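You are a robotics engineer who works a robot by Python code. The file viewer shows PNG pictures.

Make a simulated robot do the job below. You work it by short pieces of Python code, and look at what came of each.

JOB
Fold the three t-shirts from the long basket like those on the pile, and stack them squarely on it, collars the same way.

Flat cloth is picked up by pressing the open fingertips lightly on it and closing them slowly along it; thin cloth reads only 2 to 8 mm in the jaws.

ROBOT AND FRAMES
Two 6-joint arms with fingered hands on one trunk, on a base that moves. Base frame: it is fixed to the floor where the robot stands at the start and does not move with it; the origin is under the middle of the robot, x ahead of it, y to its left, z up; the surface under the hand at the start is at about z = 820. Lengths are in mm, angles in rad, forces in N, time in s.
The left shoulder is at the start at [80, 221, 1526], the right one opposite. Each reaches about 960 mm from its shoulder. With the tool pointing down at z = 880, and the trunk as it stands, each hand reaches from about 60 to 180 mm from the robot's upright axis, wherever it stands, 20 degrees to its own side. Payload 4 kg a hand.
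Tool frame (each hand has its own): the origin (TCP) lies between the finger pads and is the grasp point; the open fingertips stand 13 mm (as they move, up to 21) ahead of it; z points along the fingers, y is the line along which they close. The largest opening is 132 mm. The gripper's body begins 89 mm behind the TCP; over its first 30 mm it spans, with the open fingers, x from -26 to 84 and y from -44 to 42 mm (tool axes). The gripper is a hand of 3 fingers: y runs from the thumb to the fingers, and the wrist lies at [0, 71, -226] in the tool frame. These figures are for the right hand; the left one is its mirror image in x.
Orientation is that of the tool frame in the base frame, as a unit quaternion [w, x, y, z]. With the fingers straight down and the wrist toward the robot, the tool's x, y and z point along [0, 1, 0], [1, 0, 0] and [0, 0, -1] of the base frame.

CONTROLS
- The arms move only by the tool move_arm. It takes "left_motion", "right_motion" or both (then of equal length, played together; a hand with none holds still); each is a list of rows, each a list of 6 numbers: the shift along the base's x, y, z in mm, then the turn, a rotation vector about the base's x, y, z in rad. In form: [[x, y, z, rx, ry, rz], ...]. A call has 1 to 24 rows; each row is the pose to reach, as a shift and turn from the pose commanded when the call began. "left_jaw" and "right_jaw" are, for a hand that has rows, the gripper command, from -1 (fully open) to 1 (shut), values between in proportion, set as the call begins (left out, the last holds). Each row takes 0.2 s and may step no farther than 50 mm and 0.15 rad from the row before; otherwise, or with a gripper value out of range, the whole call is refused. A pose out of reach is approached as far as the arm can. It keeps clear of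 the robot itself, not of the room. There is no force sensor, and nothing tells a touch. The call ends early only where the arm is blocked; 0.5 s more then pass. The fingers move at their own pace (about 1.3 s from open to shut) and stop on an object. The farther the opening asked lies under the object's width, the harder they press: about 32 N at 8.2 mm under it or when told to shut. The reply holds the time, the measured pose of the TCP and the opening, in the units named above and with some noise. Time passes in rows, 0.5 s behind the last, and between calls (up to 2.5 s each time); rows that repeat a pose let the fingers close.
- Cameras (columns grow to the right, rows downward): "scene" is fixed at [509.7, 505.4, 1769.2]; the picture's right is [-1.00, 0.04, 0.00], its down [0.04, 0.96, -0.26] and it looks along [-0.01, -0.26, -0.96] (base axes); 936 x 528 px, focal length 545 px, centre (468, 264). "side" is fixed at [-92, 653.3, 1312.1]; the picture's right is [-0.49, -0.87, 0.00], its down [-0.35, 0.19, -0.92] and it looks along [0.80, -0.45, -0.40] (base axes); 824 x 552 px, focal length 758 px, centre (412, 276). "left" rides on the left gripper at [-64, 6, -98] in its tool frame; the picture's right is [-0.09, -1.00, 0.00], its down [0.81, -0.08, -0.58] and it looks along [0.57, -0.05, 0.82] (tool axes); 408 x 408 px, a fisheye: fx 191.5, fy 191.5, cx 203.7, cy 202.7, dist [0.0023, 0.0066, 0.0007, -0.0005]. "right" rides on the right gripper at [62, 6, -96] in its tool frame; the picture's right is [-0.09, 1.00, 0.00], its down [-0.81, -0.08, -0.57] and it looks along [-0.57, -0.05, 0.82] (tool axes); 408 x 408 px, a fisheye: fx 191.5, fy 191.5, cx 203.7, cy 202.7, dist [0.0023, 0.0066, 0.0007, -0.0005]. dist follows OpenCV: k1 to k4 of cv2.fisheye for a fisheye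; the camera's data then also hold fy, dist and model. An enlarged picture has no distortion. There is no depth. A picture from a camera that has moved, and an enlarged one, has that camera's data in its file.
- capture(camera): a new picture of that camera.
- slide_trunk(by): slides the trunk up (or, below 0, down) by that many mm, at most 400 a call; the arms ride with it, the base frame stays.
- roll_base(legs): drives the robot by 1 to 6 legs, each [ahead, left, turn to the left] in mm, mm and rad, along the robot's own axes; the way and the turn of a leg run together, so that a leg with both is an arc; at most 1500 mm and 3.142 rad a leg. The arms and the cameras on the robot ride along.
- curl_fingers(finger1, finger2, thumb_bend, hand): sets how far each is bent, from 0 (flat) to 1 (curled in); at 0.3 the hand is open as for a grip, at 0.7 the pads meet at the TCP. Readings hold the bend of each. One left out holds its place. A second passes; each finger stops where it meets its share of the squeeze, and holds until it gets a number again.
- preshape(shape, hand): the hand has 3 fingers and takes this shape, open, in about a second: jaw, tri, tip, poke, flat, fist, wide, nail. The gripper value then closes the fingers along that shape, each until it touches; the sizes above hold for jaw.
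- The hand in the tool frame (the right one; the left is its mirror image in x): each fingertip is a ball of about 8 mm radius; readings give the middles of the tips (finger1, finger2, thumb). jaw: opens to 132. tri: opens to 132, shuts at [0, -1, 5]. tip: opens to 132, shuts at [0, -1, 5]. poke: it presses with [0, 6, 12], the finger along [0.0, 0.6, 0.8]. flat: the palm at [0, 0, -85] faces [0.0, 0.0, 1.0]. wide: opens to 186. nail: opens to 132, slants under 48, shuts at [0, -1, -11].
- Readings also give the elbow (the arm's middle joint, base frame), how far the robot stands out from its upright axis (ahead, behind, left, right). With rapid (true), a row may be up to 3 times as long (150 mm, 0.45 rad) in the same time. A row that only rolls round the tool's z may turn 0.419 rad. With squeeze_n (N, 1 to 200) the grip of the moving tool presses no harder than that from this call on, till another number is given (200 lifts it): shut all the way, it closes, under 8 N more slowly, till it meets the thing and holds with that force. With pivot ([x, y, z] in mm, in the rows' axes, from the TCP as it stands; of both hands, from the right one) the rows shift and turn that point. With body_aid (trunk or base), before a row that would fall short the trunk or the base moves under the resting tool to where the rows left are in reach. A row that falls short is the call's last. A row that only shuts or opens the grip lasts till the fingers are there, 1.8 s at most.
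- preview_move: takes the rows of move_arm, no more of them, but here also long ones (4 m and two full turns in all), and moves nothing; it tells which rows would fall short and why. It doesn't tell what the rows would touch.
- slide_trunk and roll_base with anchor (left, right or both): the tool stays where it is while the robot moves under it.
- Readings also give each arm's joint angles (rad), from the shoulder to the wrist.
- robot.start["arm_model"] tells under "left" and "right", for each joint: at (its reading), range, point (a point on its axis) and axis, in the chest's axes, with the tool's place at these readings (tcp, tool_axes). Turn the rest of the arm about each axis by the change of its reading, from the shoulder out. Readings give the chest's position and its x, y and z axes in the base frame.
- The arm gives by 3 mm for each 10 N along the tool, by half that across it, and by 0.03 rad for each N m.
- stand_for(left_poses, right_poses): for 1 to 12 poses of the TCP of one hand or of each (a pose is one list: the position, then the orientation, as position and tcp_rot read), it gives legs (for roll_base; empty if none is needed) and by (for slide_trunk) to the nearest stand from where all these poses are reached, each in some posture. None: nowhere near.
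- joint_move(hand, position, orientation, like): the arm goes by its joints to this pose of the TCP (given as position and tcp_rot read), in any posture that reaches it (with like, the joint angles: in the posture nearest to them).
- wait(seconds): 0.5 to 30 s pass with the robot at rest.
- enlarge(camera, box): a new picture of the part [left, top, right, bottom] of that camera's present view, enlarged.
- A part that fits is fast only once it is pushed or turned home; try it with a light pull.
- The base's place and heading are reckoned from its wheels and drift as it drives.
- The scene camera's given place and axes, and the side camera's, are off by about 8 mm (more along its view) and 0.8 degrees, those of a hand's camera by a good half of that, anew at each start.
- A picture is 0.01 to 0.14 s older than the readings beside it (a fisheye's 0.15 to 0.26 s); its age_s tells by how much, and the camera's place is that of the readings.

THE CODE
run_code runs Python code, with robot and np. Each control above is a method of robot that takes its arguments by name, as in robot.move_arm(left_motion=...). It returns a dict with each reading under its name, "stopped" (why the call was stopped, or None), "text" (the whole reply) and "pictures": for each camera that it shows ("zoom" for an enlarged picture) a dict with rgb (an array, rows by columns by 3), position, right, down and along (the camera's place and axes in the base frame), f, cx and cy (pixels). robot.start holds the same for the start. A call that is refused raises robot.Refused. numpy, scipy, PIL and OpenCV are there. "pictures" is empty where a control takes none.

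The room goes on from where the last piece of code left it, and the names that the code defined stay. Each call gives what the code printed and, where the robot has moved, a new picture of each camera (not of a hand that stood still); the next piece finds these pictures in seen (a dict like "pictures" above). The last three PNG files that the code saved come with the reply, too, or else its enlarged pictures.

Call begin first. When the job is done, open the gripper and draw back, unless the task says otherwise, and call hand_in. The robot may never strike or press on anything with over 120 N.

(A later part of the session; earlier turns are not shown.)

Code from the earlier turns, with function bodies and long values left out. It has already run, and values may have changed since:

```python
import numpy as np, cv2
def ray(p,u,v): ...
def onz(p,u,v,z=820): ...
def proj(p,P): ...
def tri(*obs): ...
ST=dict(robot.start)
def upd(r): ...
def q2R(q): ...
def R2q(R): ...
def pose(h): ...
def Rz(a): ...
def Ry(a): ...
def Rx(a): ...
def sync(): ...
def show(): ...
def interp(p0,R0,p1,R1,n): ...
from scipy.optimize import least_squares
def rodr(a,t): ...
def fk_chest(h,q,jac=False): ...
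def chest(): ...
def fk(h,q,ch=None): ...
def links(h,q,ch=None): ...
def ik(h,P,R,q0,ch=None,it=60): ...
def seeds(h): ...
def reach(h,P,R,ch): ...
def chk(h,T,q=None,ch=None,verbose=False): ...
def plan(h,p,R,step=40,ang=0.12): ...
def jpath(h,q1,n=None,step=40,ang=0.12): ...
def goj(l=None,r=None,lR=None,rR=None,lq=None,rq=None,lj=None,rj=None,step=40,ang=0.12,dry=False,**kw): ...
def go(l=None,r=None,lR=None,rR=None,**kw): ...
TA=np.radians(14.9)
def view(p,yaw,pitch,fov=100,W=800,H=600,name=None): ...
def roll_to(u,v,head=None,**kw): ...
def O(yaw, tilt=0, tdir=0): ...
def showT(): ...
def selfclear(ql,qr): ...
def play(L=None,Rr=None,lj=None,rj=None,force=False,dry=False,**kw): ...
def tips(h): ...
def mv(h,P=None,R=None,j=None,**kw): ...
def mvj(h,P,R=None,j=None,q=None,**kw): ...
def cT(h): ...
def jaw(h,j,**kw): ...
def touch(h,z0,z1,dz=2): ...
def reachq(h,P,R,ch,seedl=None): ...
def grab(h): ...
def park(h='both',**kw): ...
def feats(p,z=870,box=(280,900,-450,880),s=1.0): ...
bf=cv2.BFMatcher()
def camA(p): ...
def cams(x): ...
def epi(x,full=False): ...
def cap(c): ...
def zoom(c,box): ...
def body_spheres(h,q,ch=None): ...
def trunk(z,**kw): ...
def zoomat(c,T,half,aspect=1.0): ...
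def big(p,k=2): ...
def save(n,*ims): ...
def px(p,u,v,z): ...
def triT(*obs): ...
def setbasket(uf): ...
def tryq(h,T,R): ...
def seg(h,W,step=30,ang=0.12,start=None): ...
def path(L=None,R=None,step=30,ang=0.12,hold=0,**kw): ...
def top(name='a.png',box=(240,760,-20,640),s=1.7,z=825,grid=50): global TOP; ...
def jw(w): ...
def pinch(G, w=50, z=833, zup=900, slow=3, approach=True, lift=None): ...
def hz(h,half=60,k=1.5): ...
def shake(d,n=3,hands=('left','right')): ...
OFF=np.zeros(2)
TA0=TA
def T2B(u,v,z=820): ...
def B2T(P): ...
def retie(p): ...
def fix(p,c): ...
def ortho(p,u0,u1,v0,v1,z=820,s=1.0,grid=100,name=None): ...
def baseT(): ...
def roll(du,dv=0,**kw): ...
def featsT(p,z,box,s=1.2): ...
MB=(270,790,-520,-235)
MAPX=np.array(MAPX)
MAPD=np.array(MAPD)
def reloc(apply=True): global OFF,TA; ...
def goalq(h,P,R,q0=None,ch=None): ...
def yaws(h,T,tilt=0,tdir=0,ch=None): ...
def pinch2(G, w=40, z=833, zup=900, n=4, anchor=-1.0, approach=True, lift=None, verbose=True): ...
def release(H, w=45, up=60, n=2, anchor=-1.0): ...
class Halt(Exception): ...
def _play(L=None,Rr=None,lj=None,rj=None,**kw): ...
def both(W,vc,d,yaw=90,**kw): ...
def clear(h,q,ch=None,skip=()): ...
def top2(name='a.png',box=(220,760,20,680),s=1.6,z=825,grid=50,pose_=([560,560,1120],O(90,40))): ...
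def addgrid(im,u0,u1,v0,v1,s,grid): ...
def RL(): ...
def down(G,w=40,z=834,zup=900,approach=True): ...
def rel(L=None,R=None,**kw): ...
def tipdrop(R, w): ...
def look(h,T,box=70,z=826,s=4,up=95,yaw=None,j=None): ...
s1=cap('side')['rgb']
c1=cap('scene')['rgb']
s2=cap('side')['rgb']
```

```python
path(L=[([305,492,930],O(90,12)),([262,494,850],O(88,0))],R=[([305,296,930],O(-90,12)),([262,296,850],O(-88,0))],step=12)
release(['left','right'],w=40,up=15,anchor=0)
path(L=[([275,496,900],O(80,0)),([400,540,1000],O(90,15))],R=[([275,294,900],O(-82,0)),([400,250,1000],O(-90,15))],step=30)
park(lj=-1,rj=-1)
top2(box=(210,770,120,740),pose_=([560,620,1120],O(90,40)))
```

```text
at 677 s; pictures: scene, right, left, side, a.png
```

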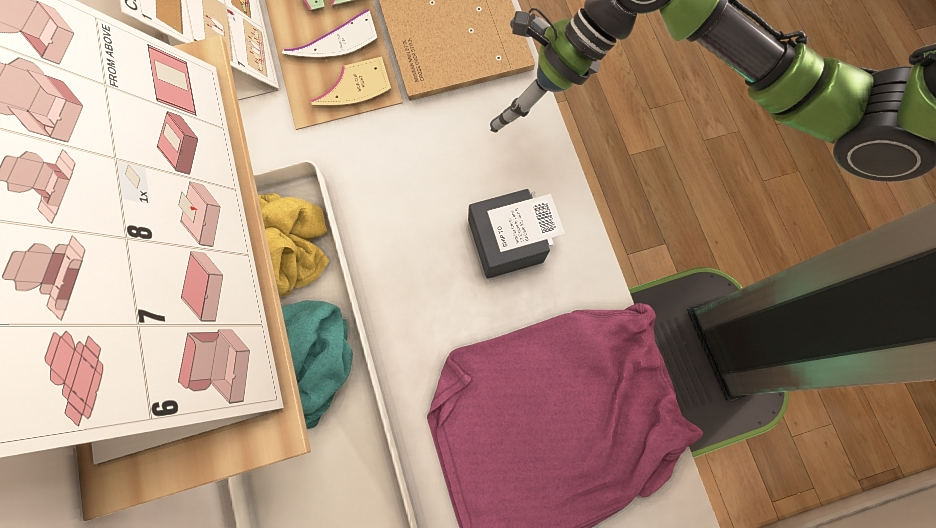

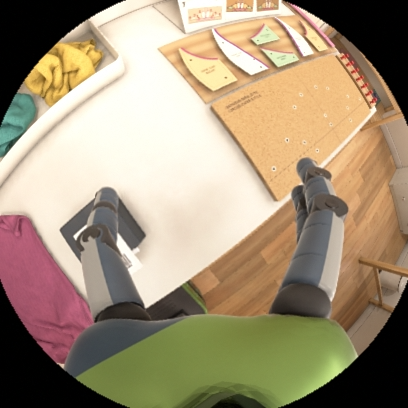

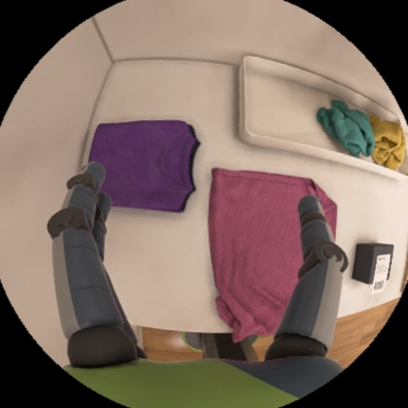

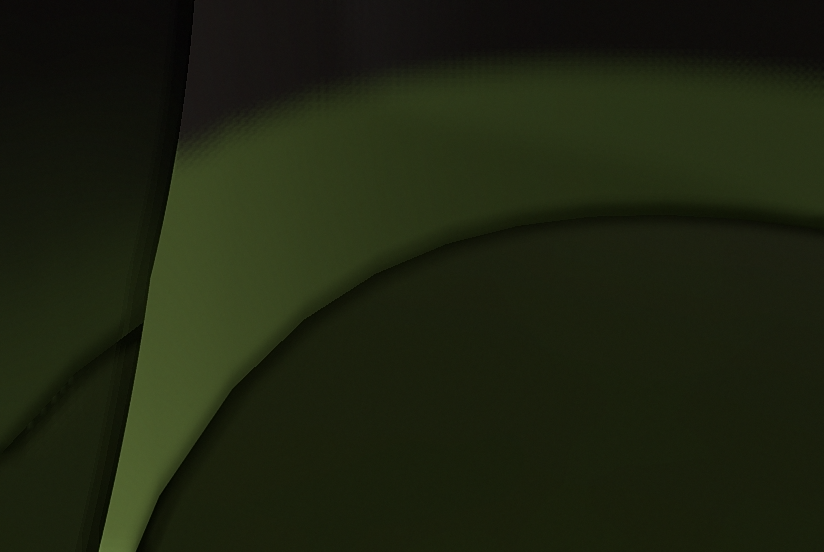

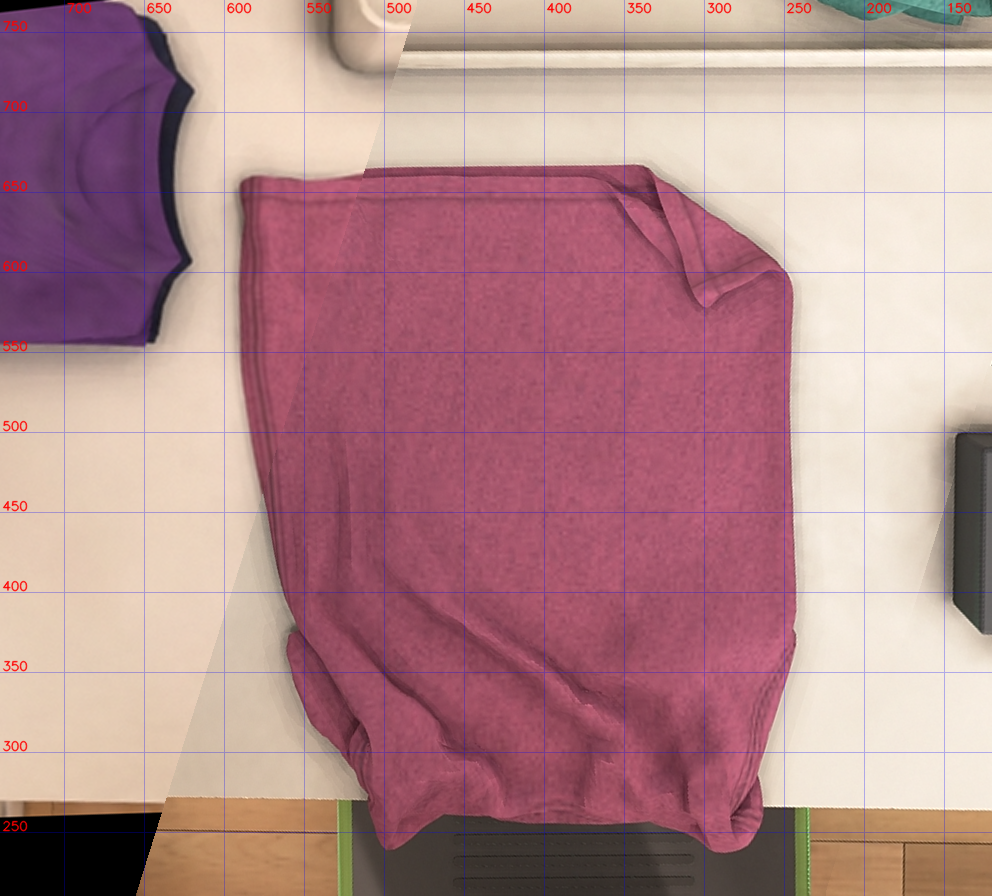

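```python
roll(75);RL();trunk(1490,anchor='right')
Rp=O(75,18,-90)
mvj('right',[548,318,920],O(-122,0),j=jw(8))
down({'left':(440,372,Rp)},w=10,z=822.5-3.5+tipdrop(Rp,10),zup=910)
down({'right':(546,320,O(-122,0))},w=8,z=835.5,approach=False)
path(R=[([610,280,835.5],)],step=8);a1=cap('right')['rgb']
path(R=[([660,248,835.3],)],step=8);a2=cap('right')['rgb']
path(R=[([698,222,835],O(-122,5))],step=8);a3=cap('right')['rgb']
rel(R=[-5,0,70]);path(R=[([620,270,950],O(-95,30))])
save('a.png',a1,a2,a3)
```

```text
reloc [-0.5563, -2.4147, 0.003] at [ 608.19 -295.81] n 33 inl 16 med 3.5733668860229106
left down [440.8 372.5 840.1] tipz [825.  822.5 833. ]
right down [547.9 321.7 836.3] tipz [823.9 823.5 824.2]
clearance (-5, 'knuckle', 'bk_f', 'right', 5) self (130, 'cam', 'box', 0) margin 0.78
Traceback (most recent call last):
  File "code78", line 9, in <module>
    path(R=[([698,222,835],O(-122,5))],step=8);a3=cap('right')['rgb']
    ~~~~^^^^^^^^^^^^^^^^^^^^^^^^^^^^^^^^^^^^^^
  File "code34", line 15, in path
    return play(T.get('left'),T.get('right'),**kw)
  File "code16", line 34, in play
    if (w[0]<0 or sw[0]<-15) and not force: raise Exception('collision')
                                            ^^^^^^^^^^^^^^^^^^^^^^^^^^^^
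Exception: collision
at 699 s; pictures: scene, right, left, side
```

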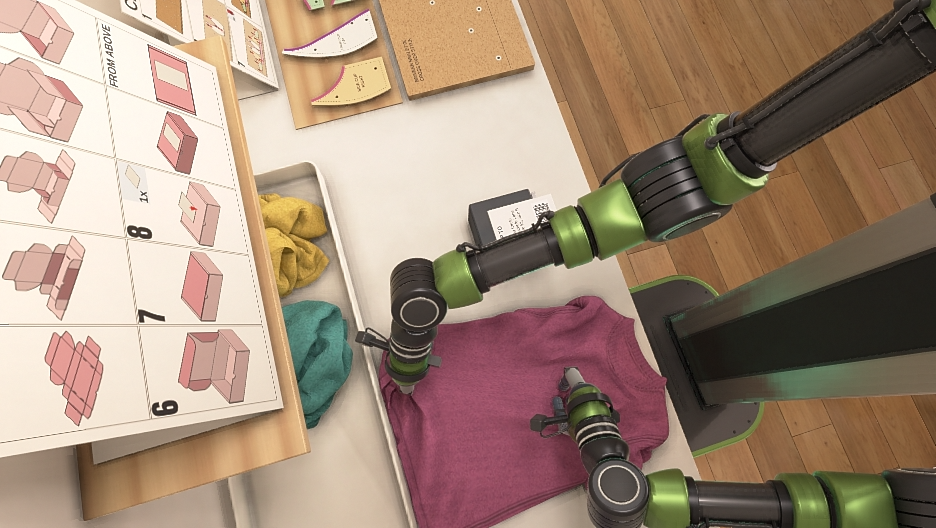

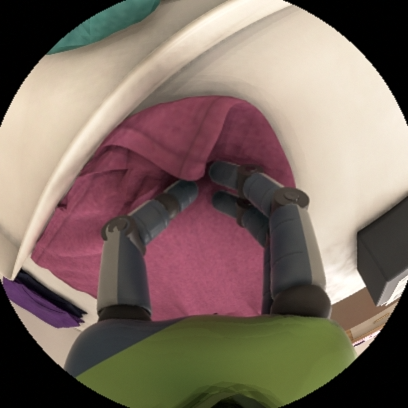

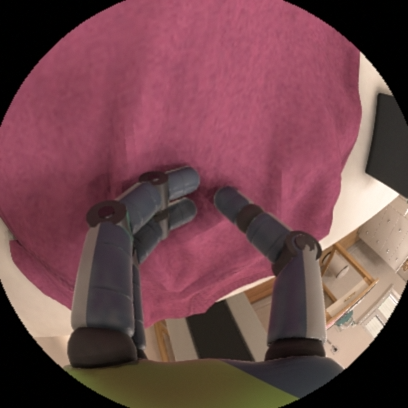

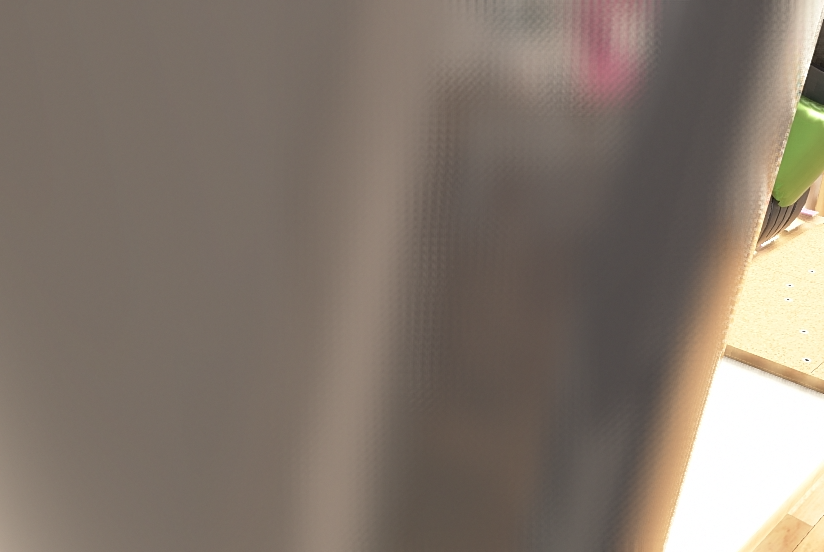

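```python
save('b.png',a1,a2)
rel([0,0,70],[-10,0,70]);trunk(1570);park(lj=-1,rj=-1)
top2(box=(210,770,120,740),pose_=([560,620,1120],O(90,40)))
```

```text
at 706 s; pictures: scene, right, left, side, b.png, a.png
```

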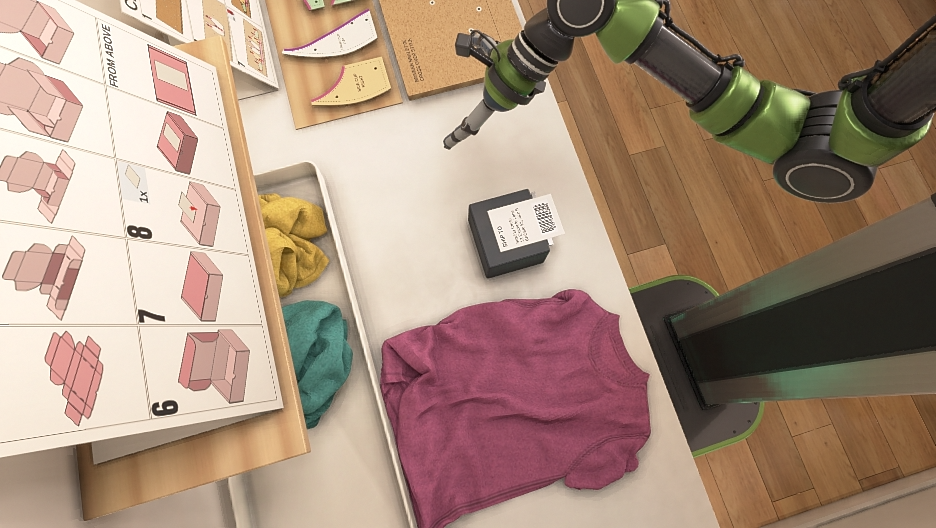

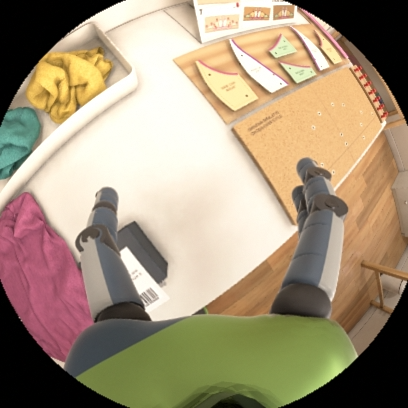

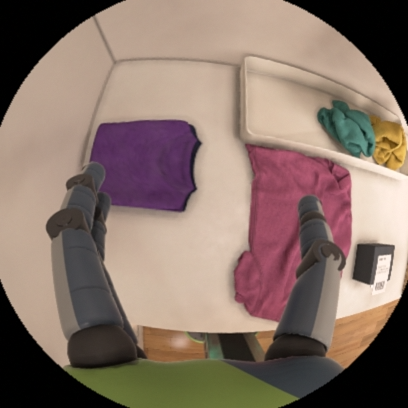

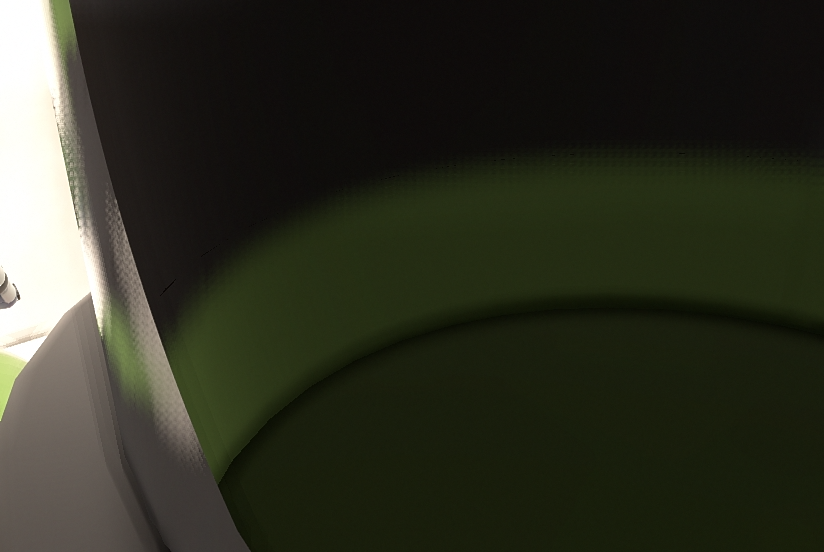

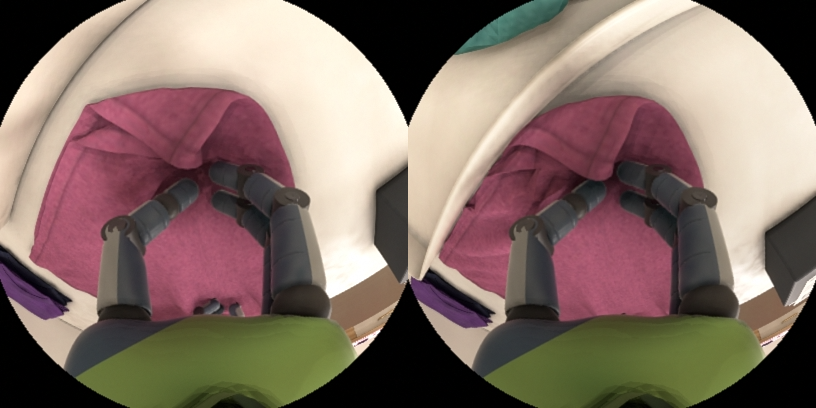

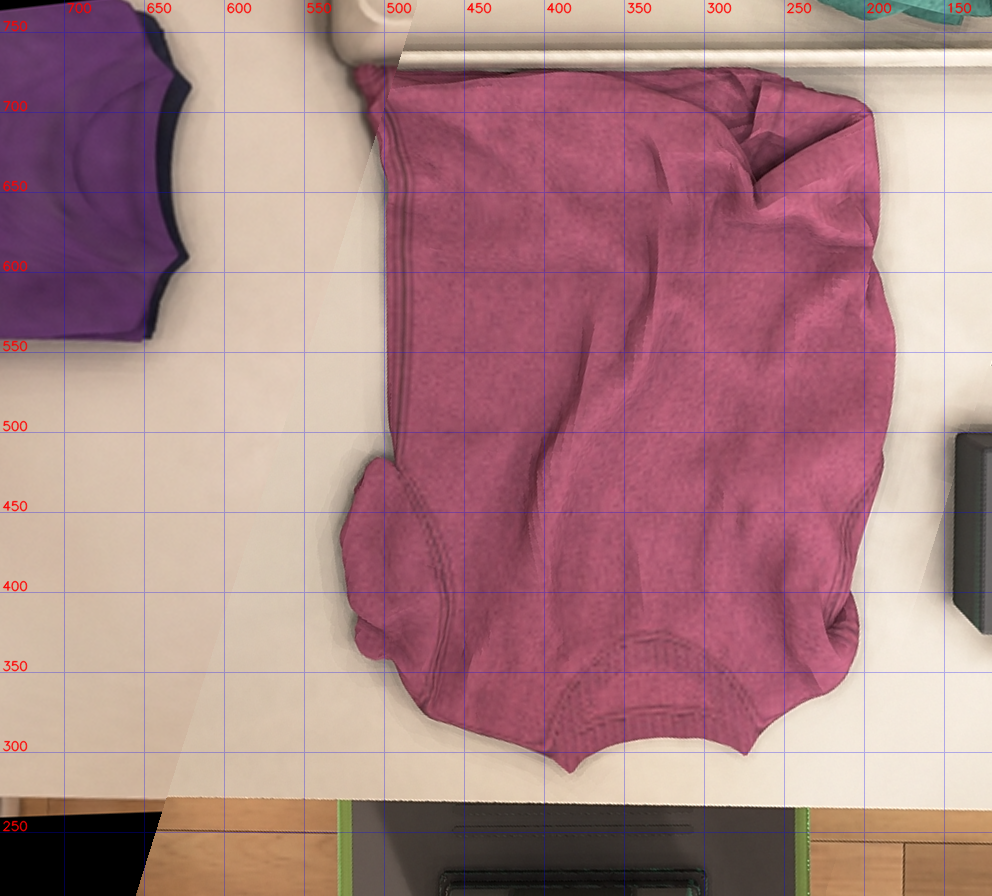

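```python
down({'left':(385,440,O(85,0)),'right':(385,258,O(-88,0))},w=40,z=835,zup=920)
rel([-58,40,0],[-58,40,0],step=8)
rel([15,0,60],[15,0,60],step=20)
path(L=[([450,520,980],O(90,20))],R=[([450,290,980],O(-90,20))],step=40)
trunk(1500,anchor='both')
a=look('left',[660,535],box=75,j=jw(70));b=look('right',[630,285],box=75,j=jw(70),z=830)
save('a.png',a,b)
```

```text
left down [384.2 438.8 836.4] tipz [823.9 823.5 824.6]
right down [383.5 258.7 837.1] tipz [823.7 824.8 824.8]
at 722 s; pictures: scene, right, left, side, a.png
```

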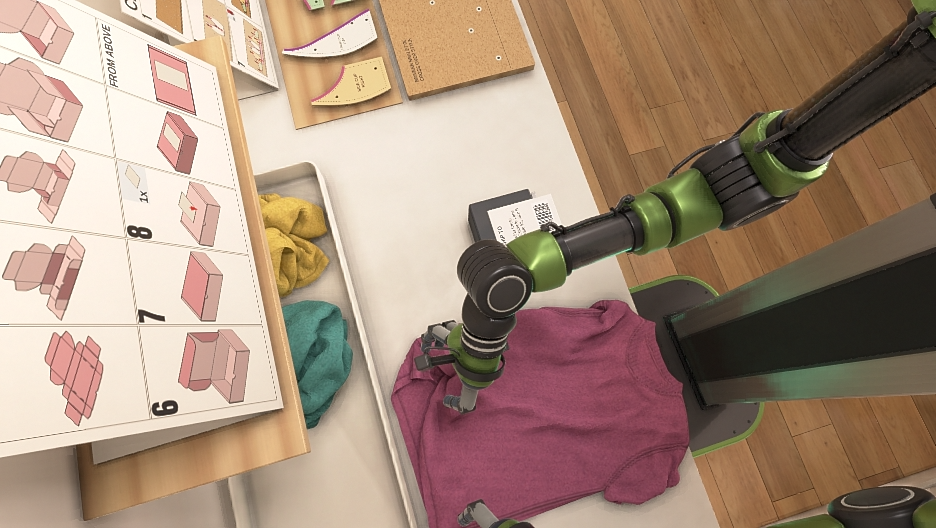

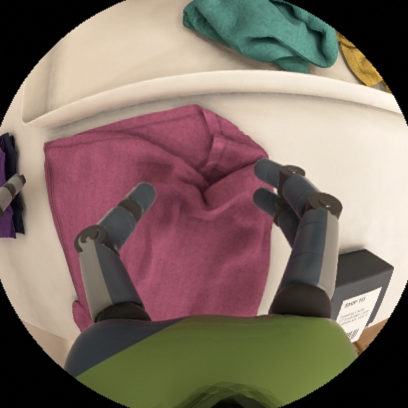

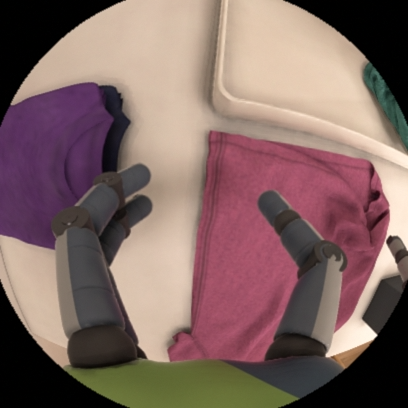

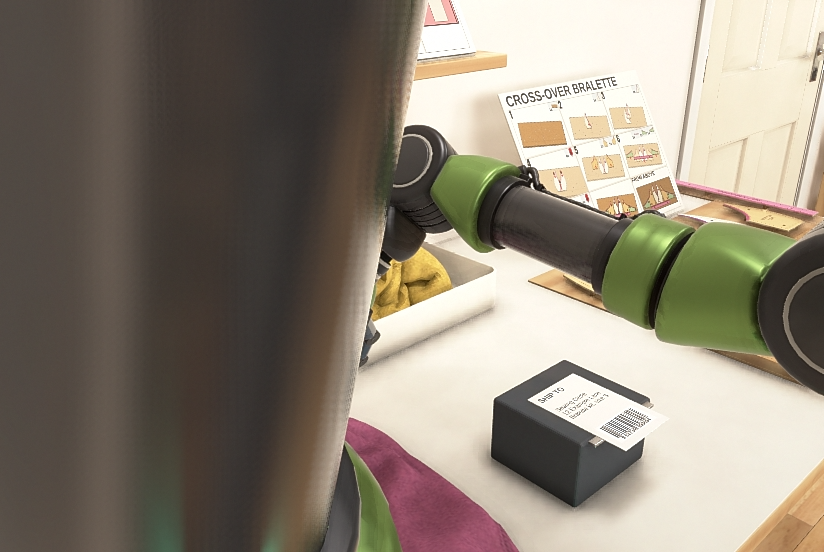

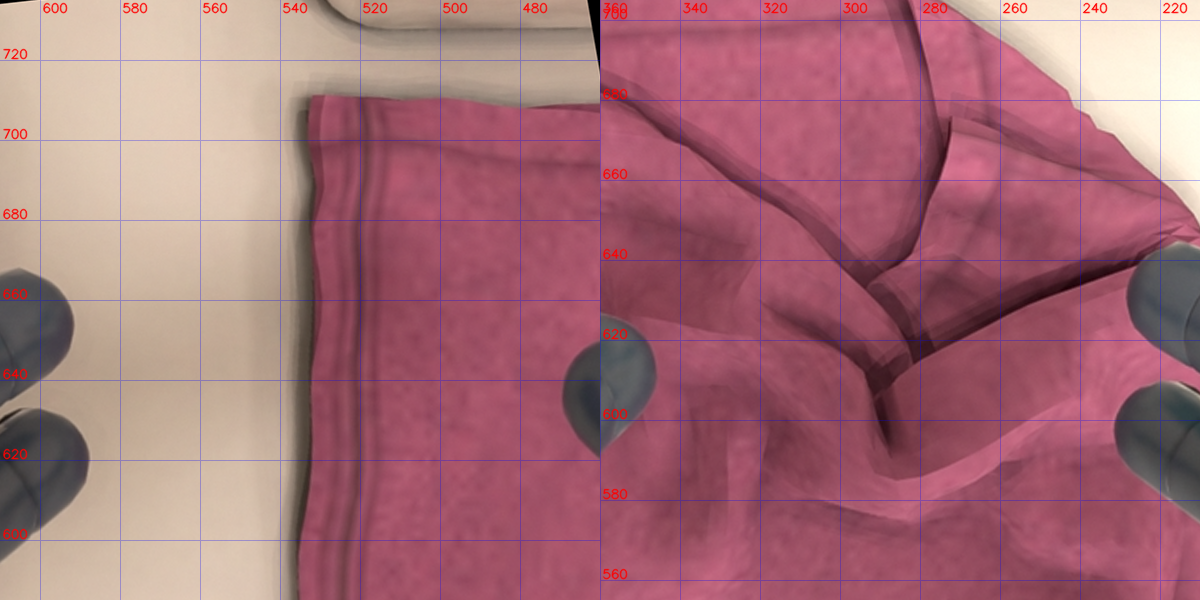

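```python
mv('left',[600,600,980],O(90,25))
pinch2({'right':(655,260,O(-120,0))},w=26,z=838.5,anchor=0,lift=30,zup=890)
a1=hz('right',120,1.3)
path(R=[([668,235,910],O(-110,10))],step=10)
a2=hz('right',150,1.3)
a3=big(zoomat('left',[650,270,860],45),1.3)
save('a.png',a1,a2,a3)
```

```text
right down [656.5 260.7 839.7] tipz [826.5 827.2 827.2]
right w 0.4 [[12.0, 1.3, 1.8], [-12.2, 0.7, 2.2], [-0.3, 1.0, -2.3]] at [655. 260. 868.]
at 734 s; pictures: scene, right, left, side, a.png
```

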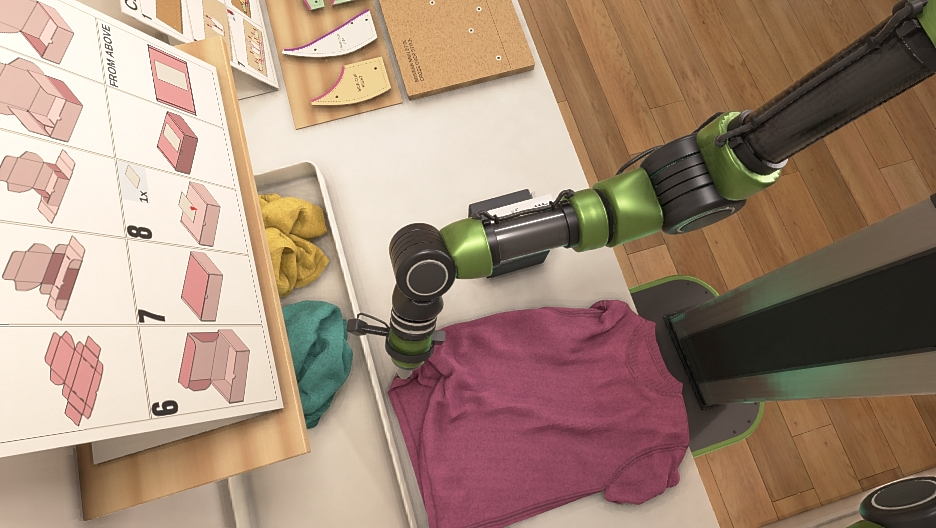

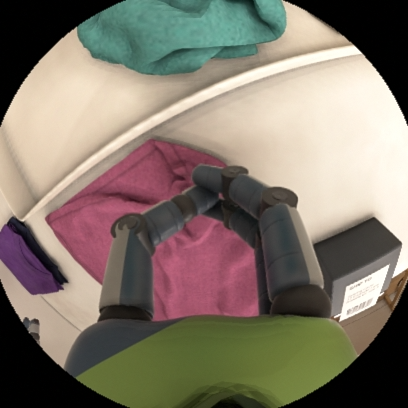

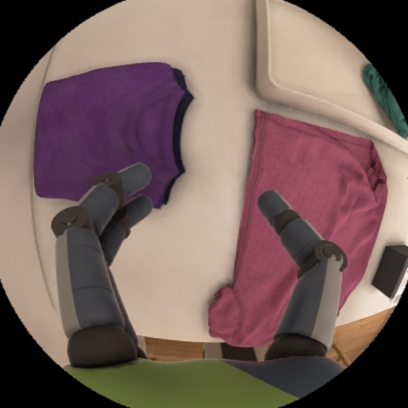

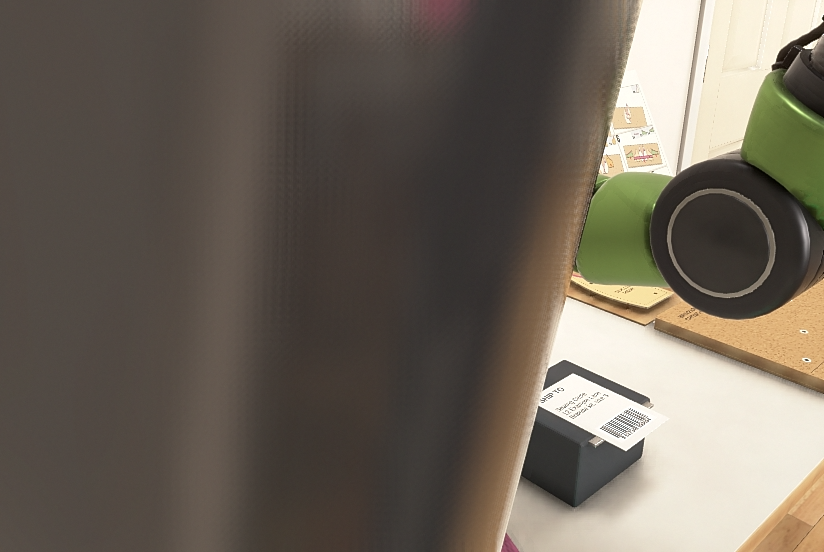

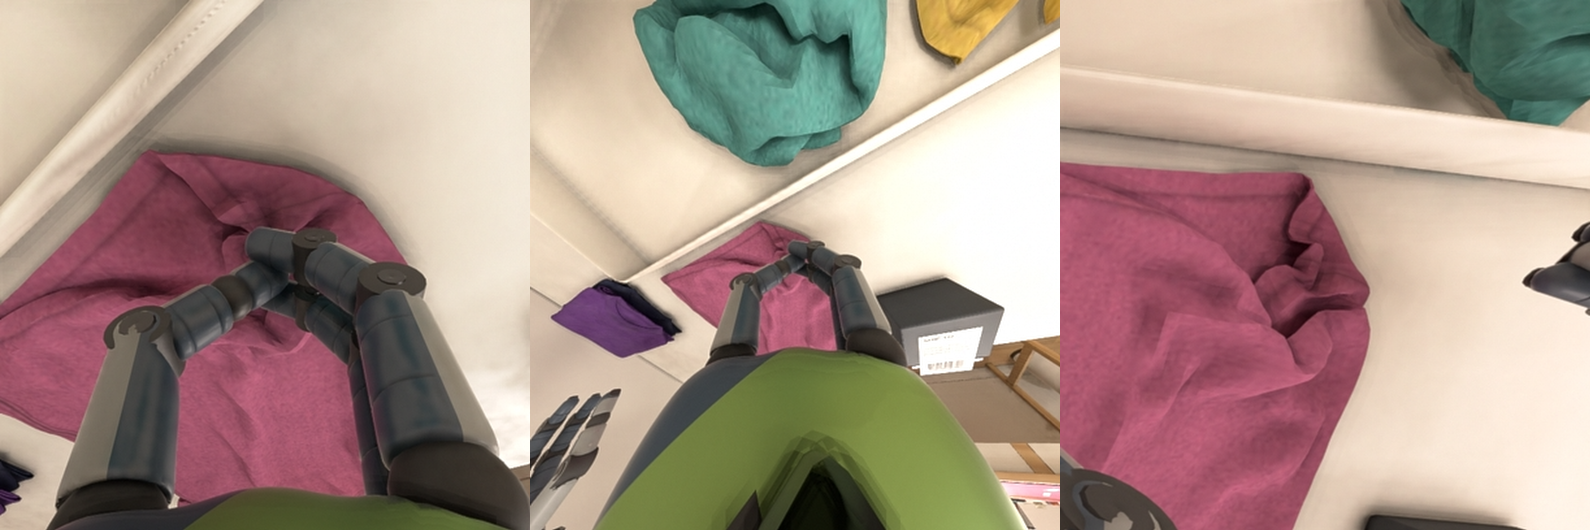

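```python
path(R=[([600,235,980],O(-95,25))],step=40);trunk(1580);roll(-90);RL();park(lj=-1,rj=-1)
top(box=(210,500,180,640),s=2,grid=20);
```

```text
reloc [1.7547, 0.0115, 0.01] at [ 635.32 -324.41] n 33 inl 19 med 2.1263631791168724
at 745 s; pictures: scene, right, left, side, a.png
```

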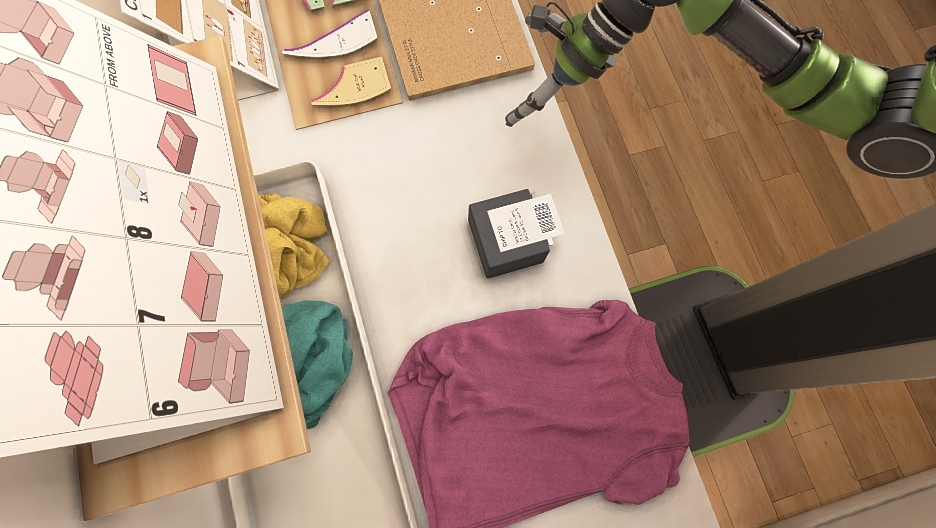

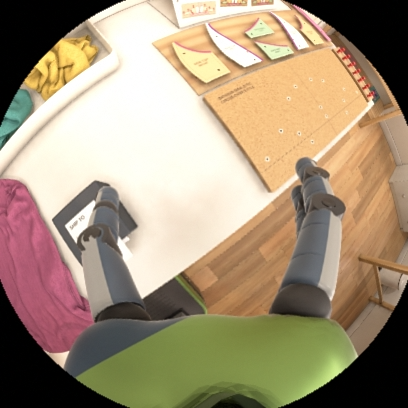

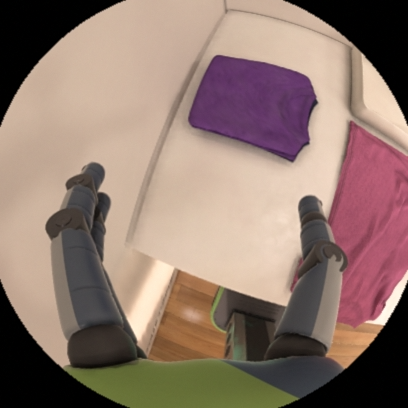

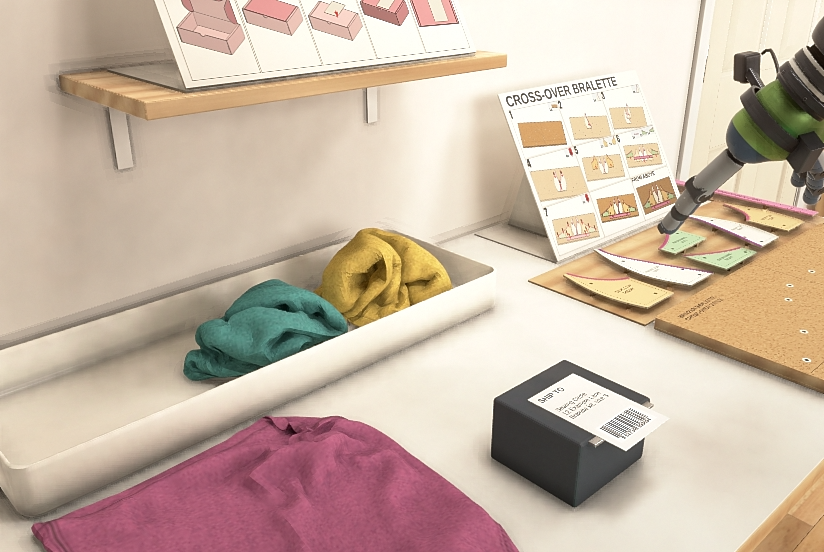

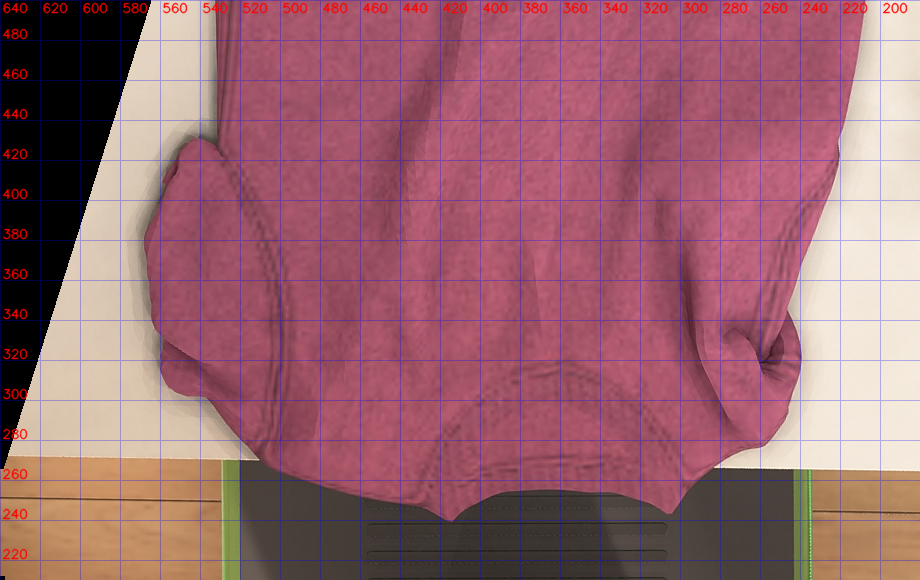

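```python
print(TA-TA0,OFF)
def held(h):
    t=np.array(ST[h+'_fingertips']);return round(float(max(t[0,1],t[1,1])-t[2,1]),1)
pinch2({'left':(294,503,O(75,0))},w=44,z=833.5,anchor=-0.3,lift=25,zup=900)
pinch2({'right':(295,275,O(-80,0))},w=44,z=834,anchor=-0.6,lift=25,zup=900)
print(held('left'),held('right'))
if held('left')>6 and held('right')>6:
    both([(380,960,12)],390,225,step=25)
    both([(500,1150,48),(590,1380,80)],400,235,step=30,hold=3)
    shake([0,0,-120],3);shake([-100,0,0],3)
    upd(robot.wait(seconds=1.5));print(held('left'),held('right'))
```

```text
-0.001557846541172525 [ -0.87 -12.31]
left down [294.4 503.1 835.9] tipz [823.2 823.  823.2]
left w 10.7 [[-12.5, 9.9, 4.1], [11.9, 8.0, 4.5], [-0.1, -7.2, 0.4]] at [292. 497. 858.]
right down [296.8 274.9 835.3] tipz [821.9 821.9 823.2]
right w 8.0 [[12.4, 8.0, 2.7], [-12.2, 4.3, 2.0], [-0.2, -4.7, 0.3]] at [293. 288. 859.]
17.1 12.7
16.9 13.4
at 780 s; pictures: scene, right, left, side
```

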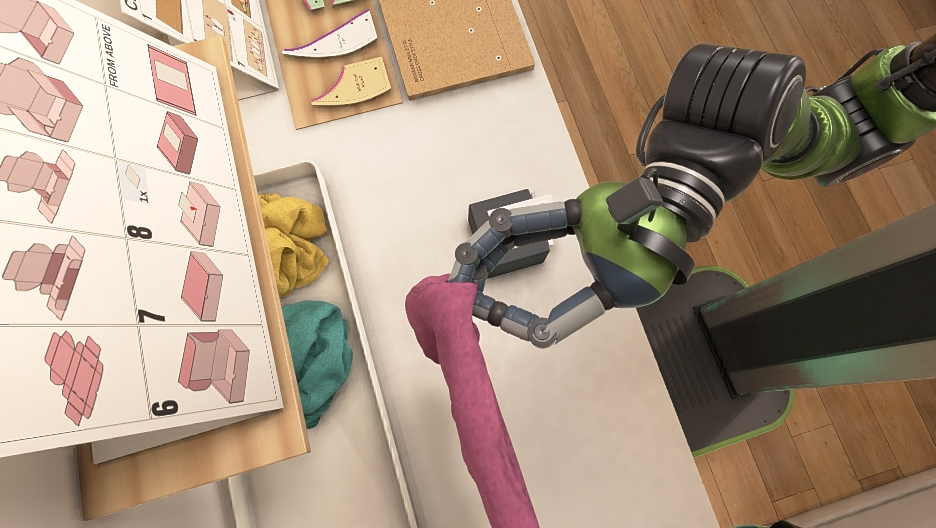

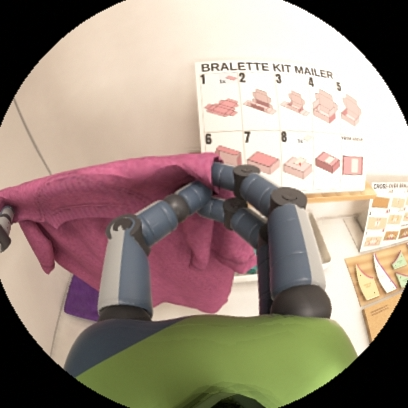

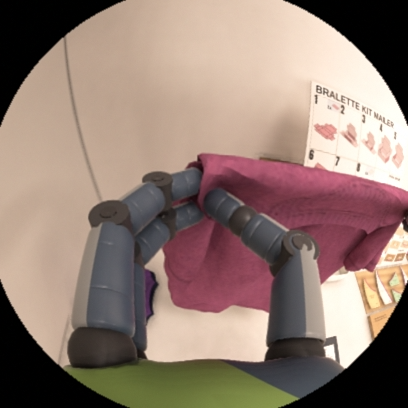

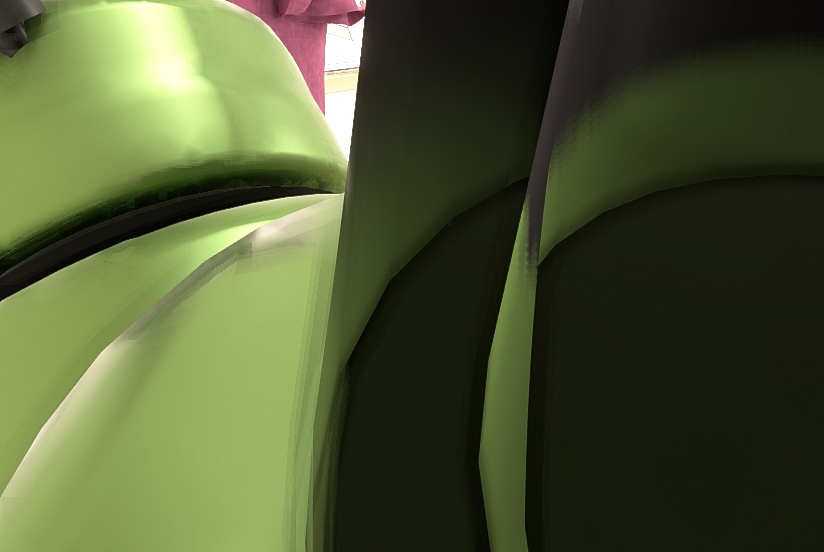

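```python
both([(670,1330,74)],410,235,step=15,hold=4)
both([(670,1270,68),(640,1230,63),(560,1160,54),(470,1080,42),(400,1010,30)],410,235,step=14)
top(box=(400,760,150,640),s=1.8);
```

```text
at 793 s; pictures: scene, right, left, side, a.png
```

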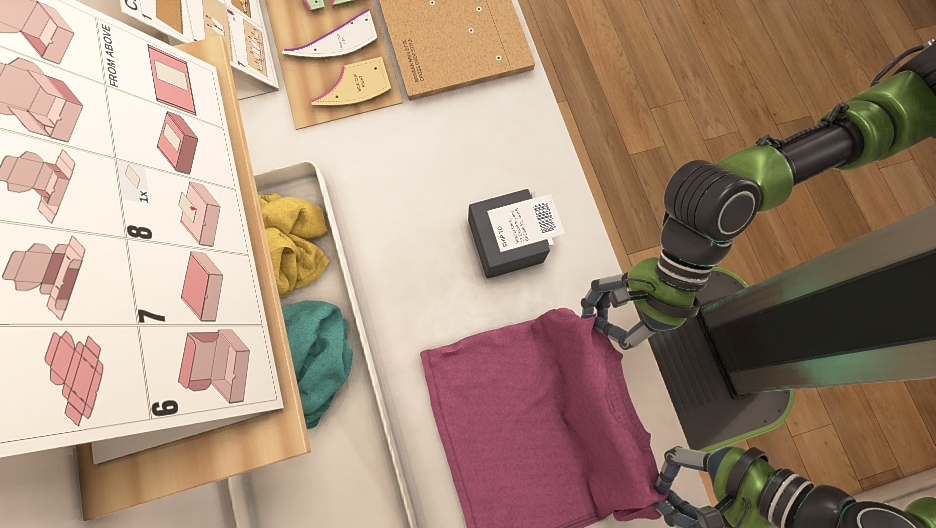

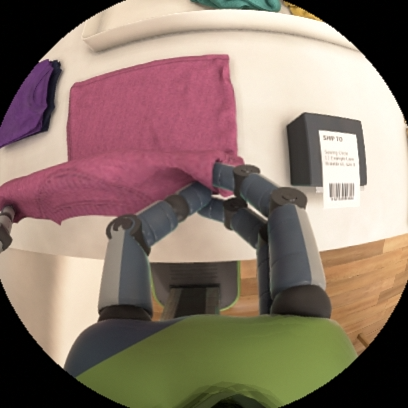

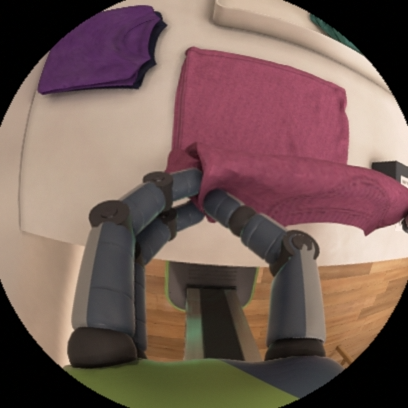

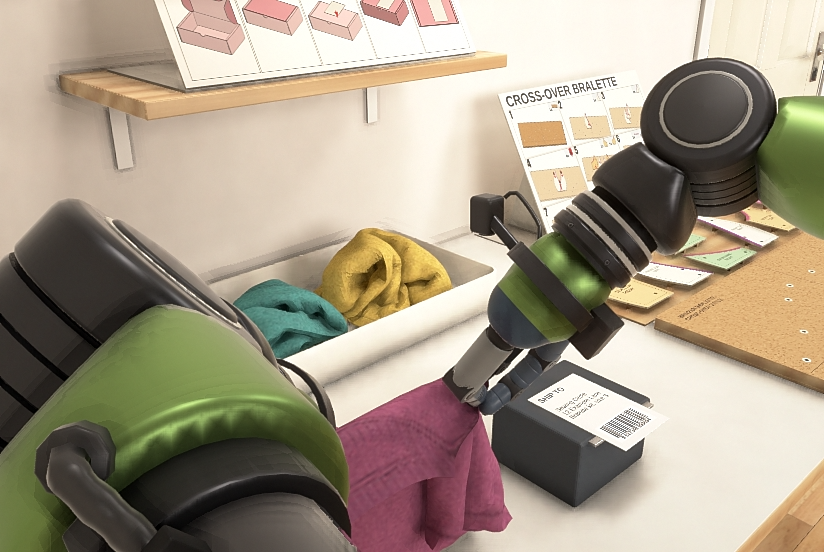

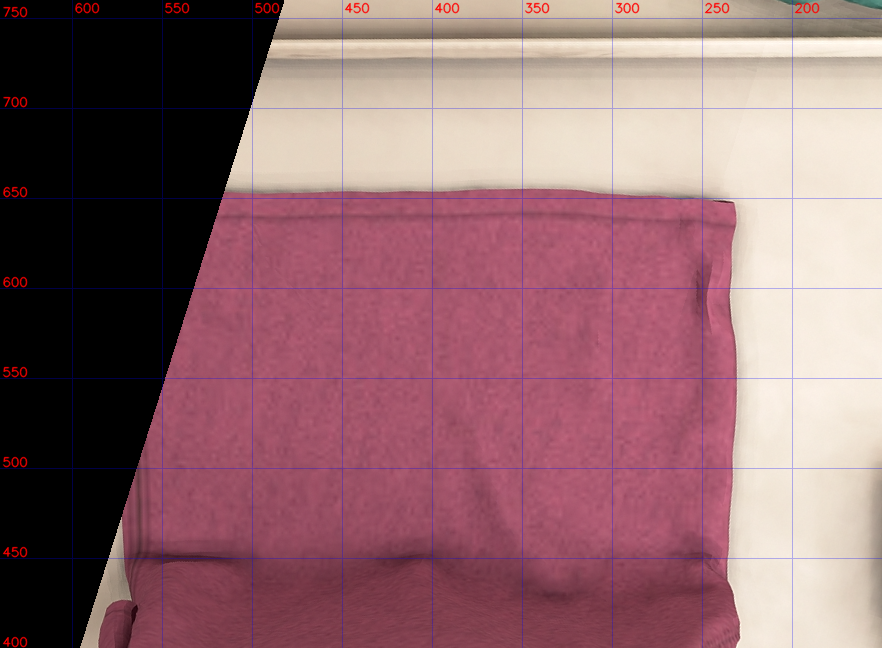

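```python
both([(330,930,15),(295,856,0)],410,235,step=14)
release(['left','right'],w=44,up=20,anchor=0)
path(L=[([310,530,920],O(85,0)),([420,560,1000],O(90,15))],R=[([310,292,920],O(-85,0)),([420,250,1000],O(-90,15))],step=30)
def reloc(apply=True,gain=0.3):
    global TA,OFF
    p=cap('right');P,D=featsT(p,840,MB);A=[];B=[]
    for a in bf.match(D,MAPD):
        X=MAPX[a.trainIdx];d=P[a.queryIdx]-p['position'];Y=p['position']+d*(X[2]-p['position'][2])/d[2]
        if a.distance<300 and np.linalg.norm(B2T(Y)-X)<35: A.append(X[:2]);B.append(B2T(Y)[:2])
    A=np.array(A);B=np.array(B);c=A.mean(0)
    def res(x):
        R=np.array([[np.cos(x[2]),-np.sin(x[2])],[np.sin(x[2]),np.cos(x[2])]]);return ((A-c)@R.T+c+x[:2]-B).ravel()
    x=np.r_[np.median(B-A,0),0]
    for f in(4,1.5): x=least_squares(res,x,loss='cauchy',f_scale=f,x_scale=[1,1,.01]).x
    e=np.linalg.norm(res(x).reshape(-1,2),axis=1);print('reloc',np.round(x,3).tolist(),'inl',(e<2.5).sum())
    if apply and (e<2.5).sum()>=8:
        cB=T2B(*(c+x[:2]))[:2];TA=TA+gain*x[2];OFF=np.zeros(2);OFF=cB-T2B(*c)[:2]
    return x
jaw('right',-1);roll(80);RL();trunk(1510,anchor='both')
a=look('left',[640,555],box=60,j=jw(70));b=look('right',[640,250],box=60,j=jw(70))
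save('a.png',a,b)
```

```text
reloc [-1.871, 0.704, -0.009] inl 25
at 817 s; pictures: scene, right, left, side, a.png
```

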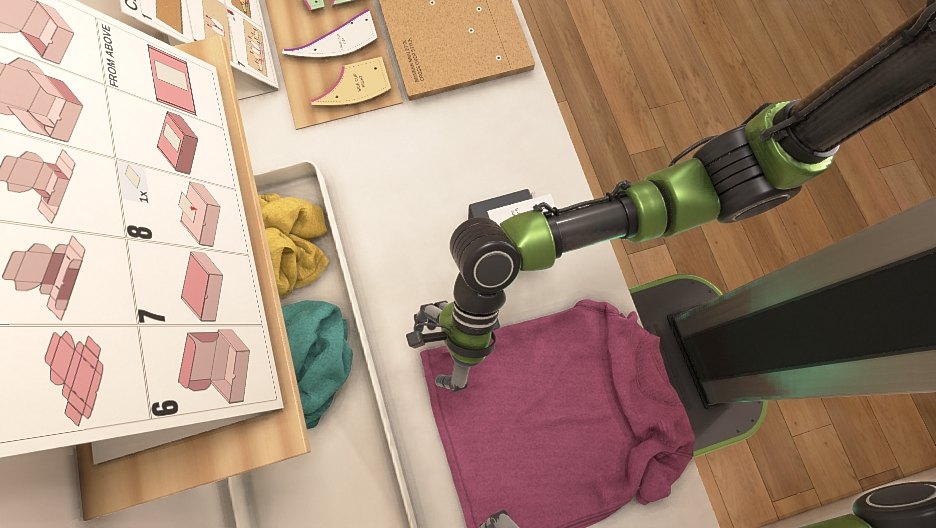

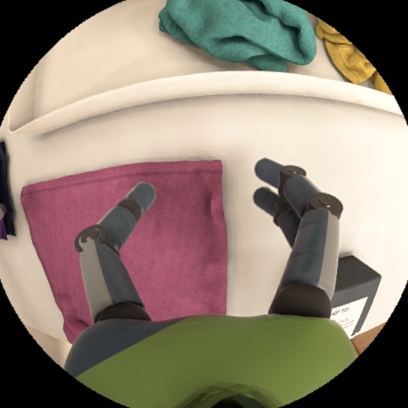

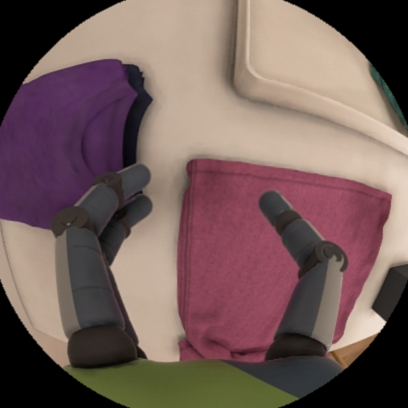

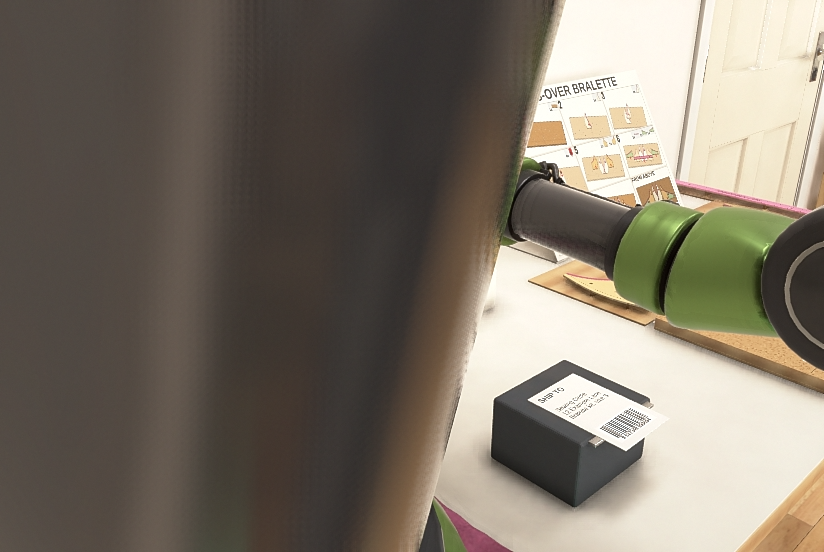

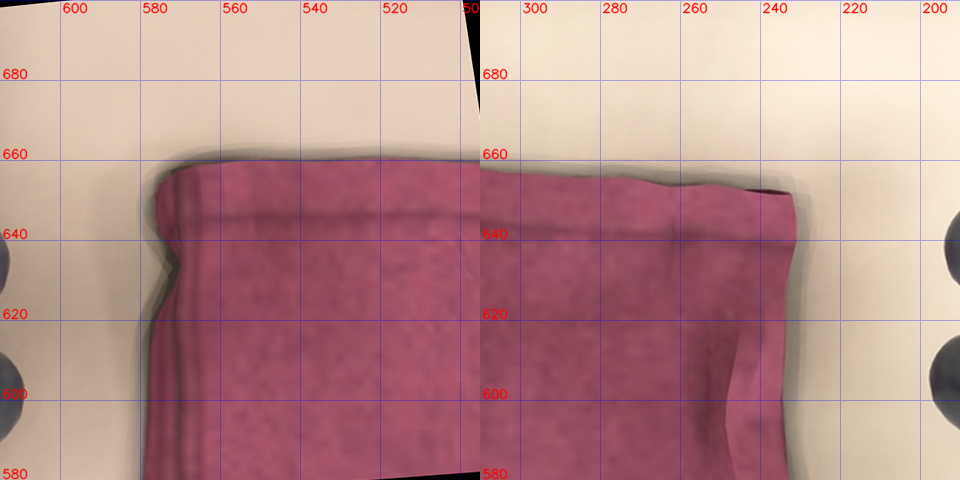

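```python
pinch2({'left':(642,553,O(90,0))},w=36,z=833.5,anchor=-0.5,lift=20,zup=890)
pinch2({'right':(635,253,O(-90,0))},w=36,z=833.5,anchor=-0.8,lift=20,zup=890)
print(held('left'),held('right'))
save('a.png',hz('left',90,1.2),hz('right',90,1.2))
```

```text
left down [642.4 550.8 836.1] tipz [822.9 823.4 824.4]
left w 7.6 [[-12.1, 6.6, 3.1], [12.0, 7.2, 2.1], [0.7, -5.9, 0.3]] at [642. 544. 854.]
right down [636.  253.6 836.6] tipz [824.3 823.5 825.3]
right w 6.0 [[11.6, 6.5, 4.2], [-11.9, 5.5, 2.9], [-0.1, -5.8, 1.5]] at [635. 267. 854.]
13.1 12.3
at 834 s; pictures: scene, right, left, side, a.png
```

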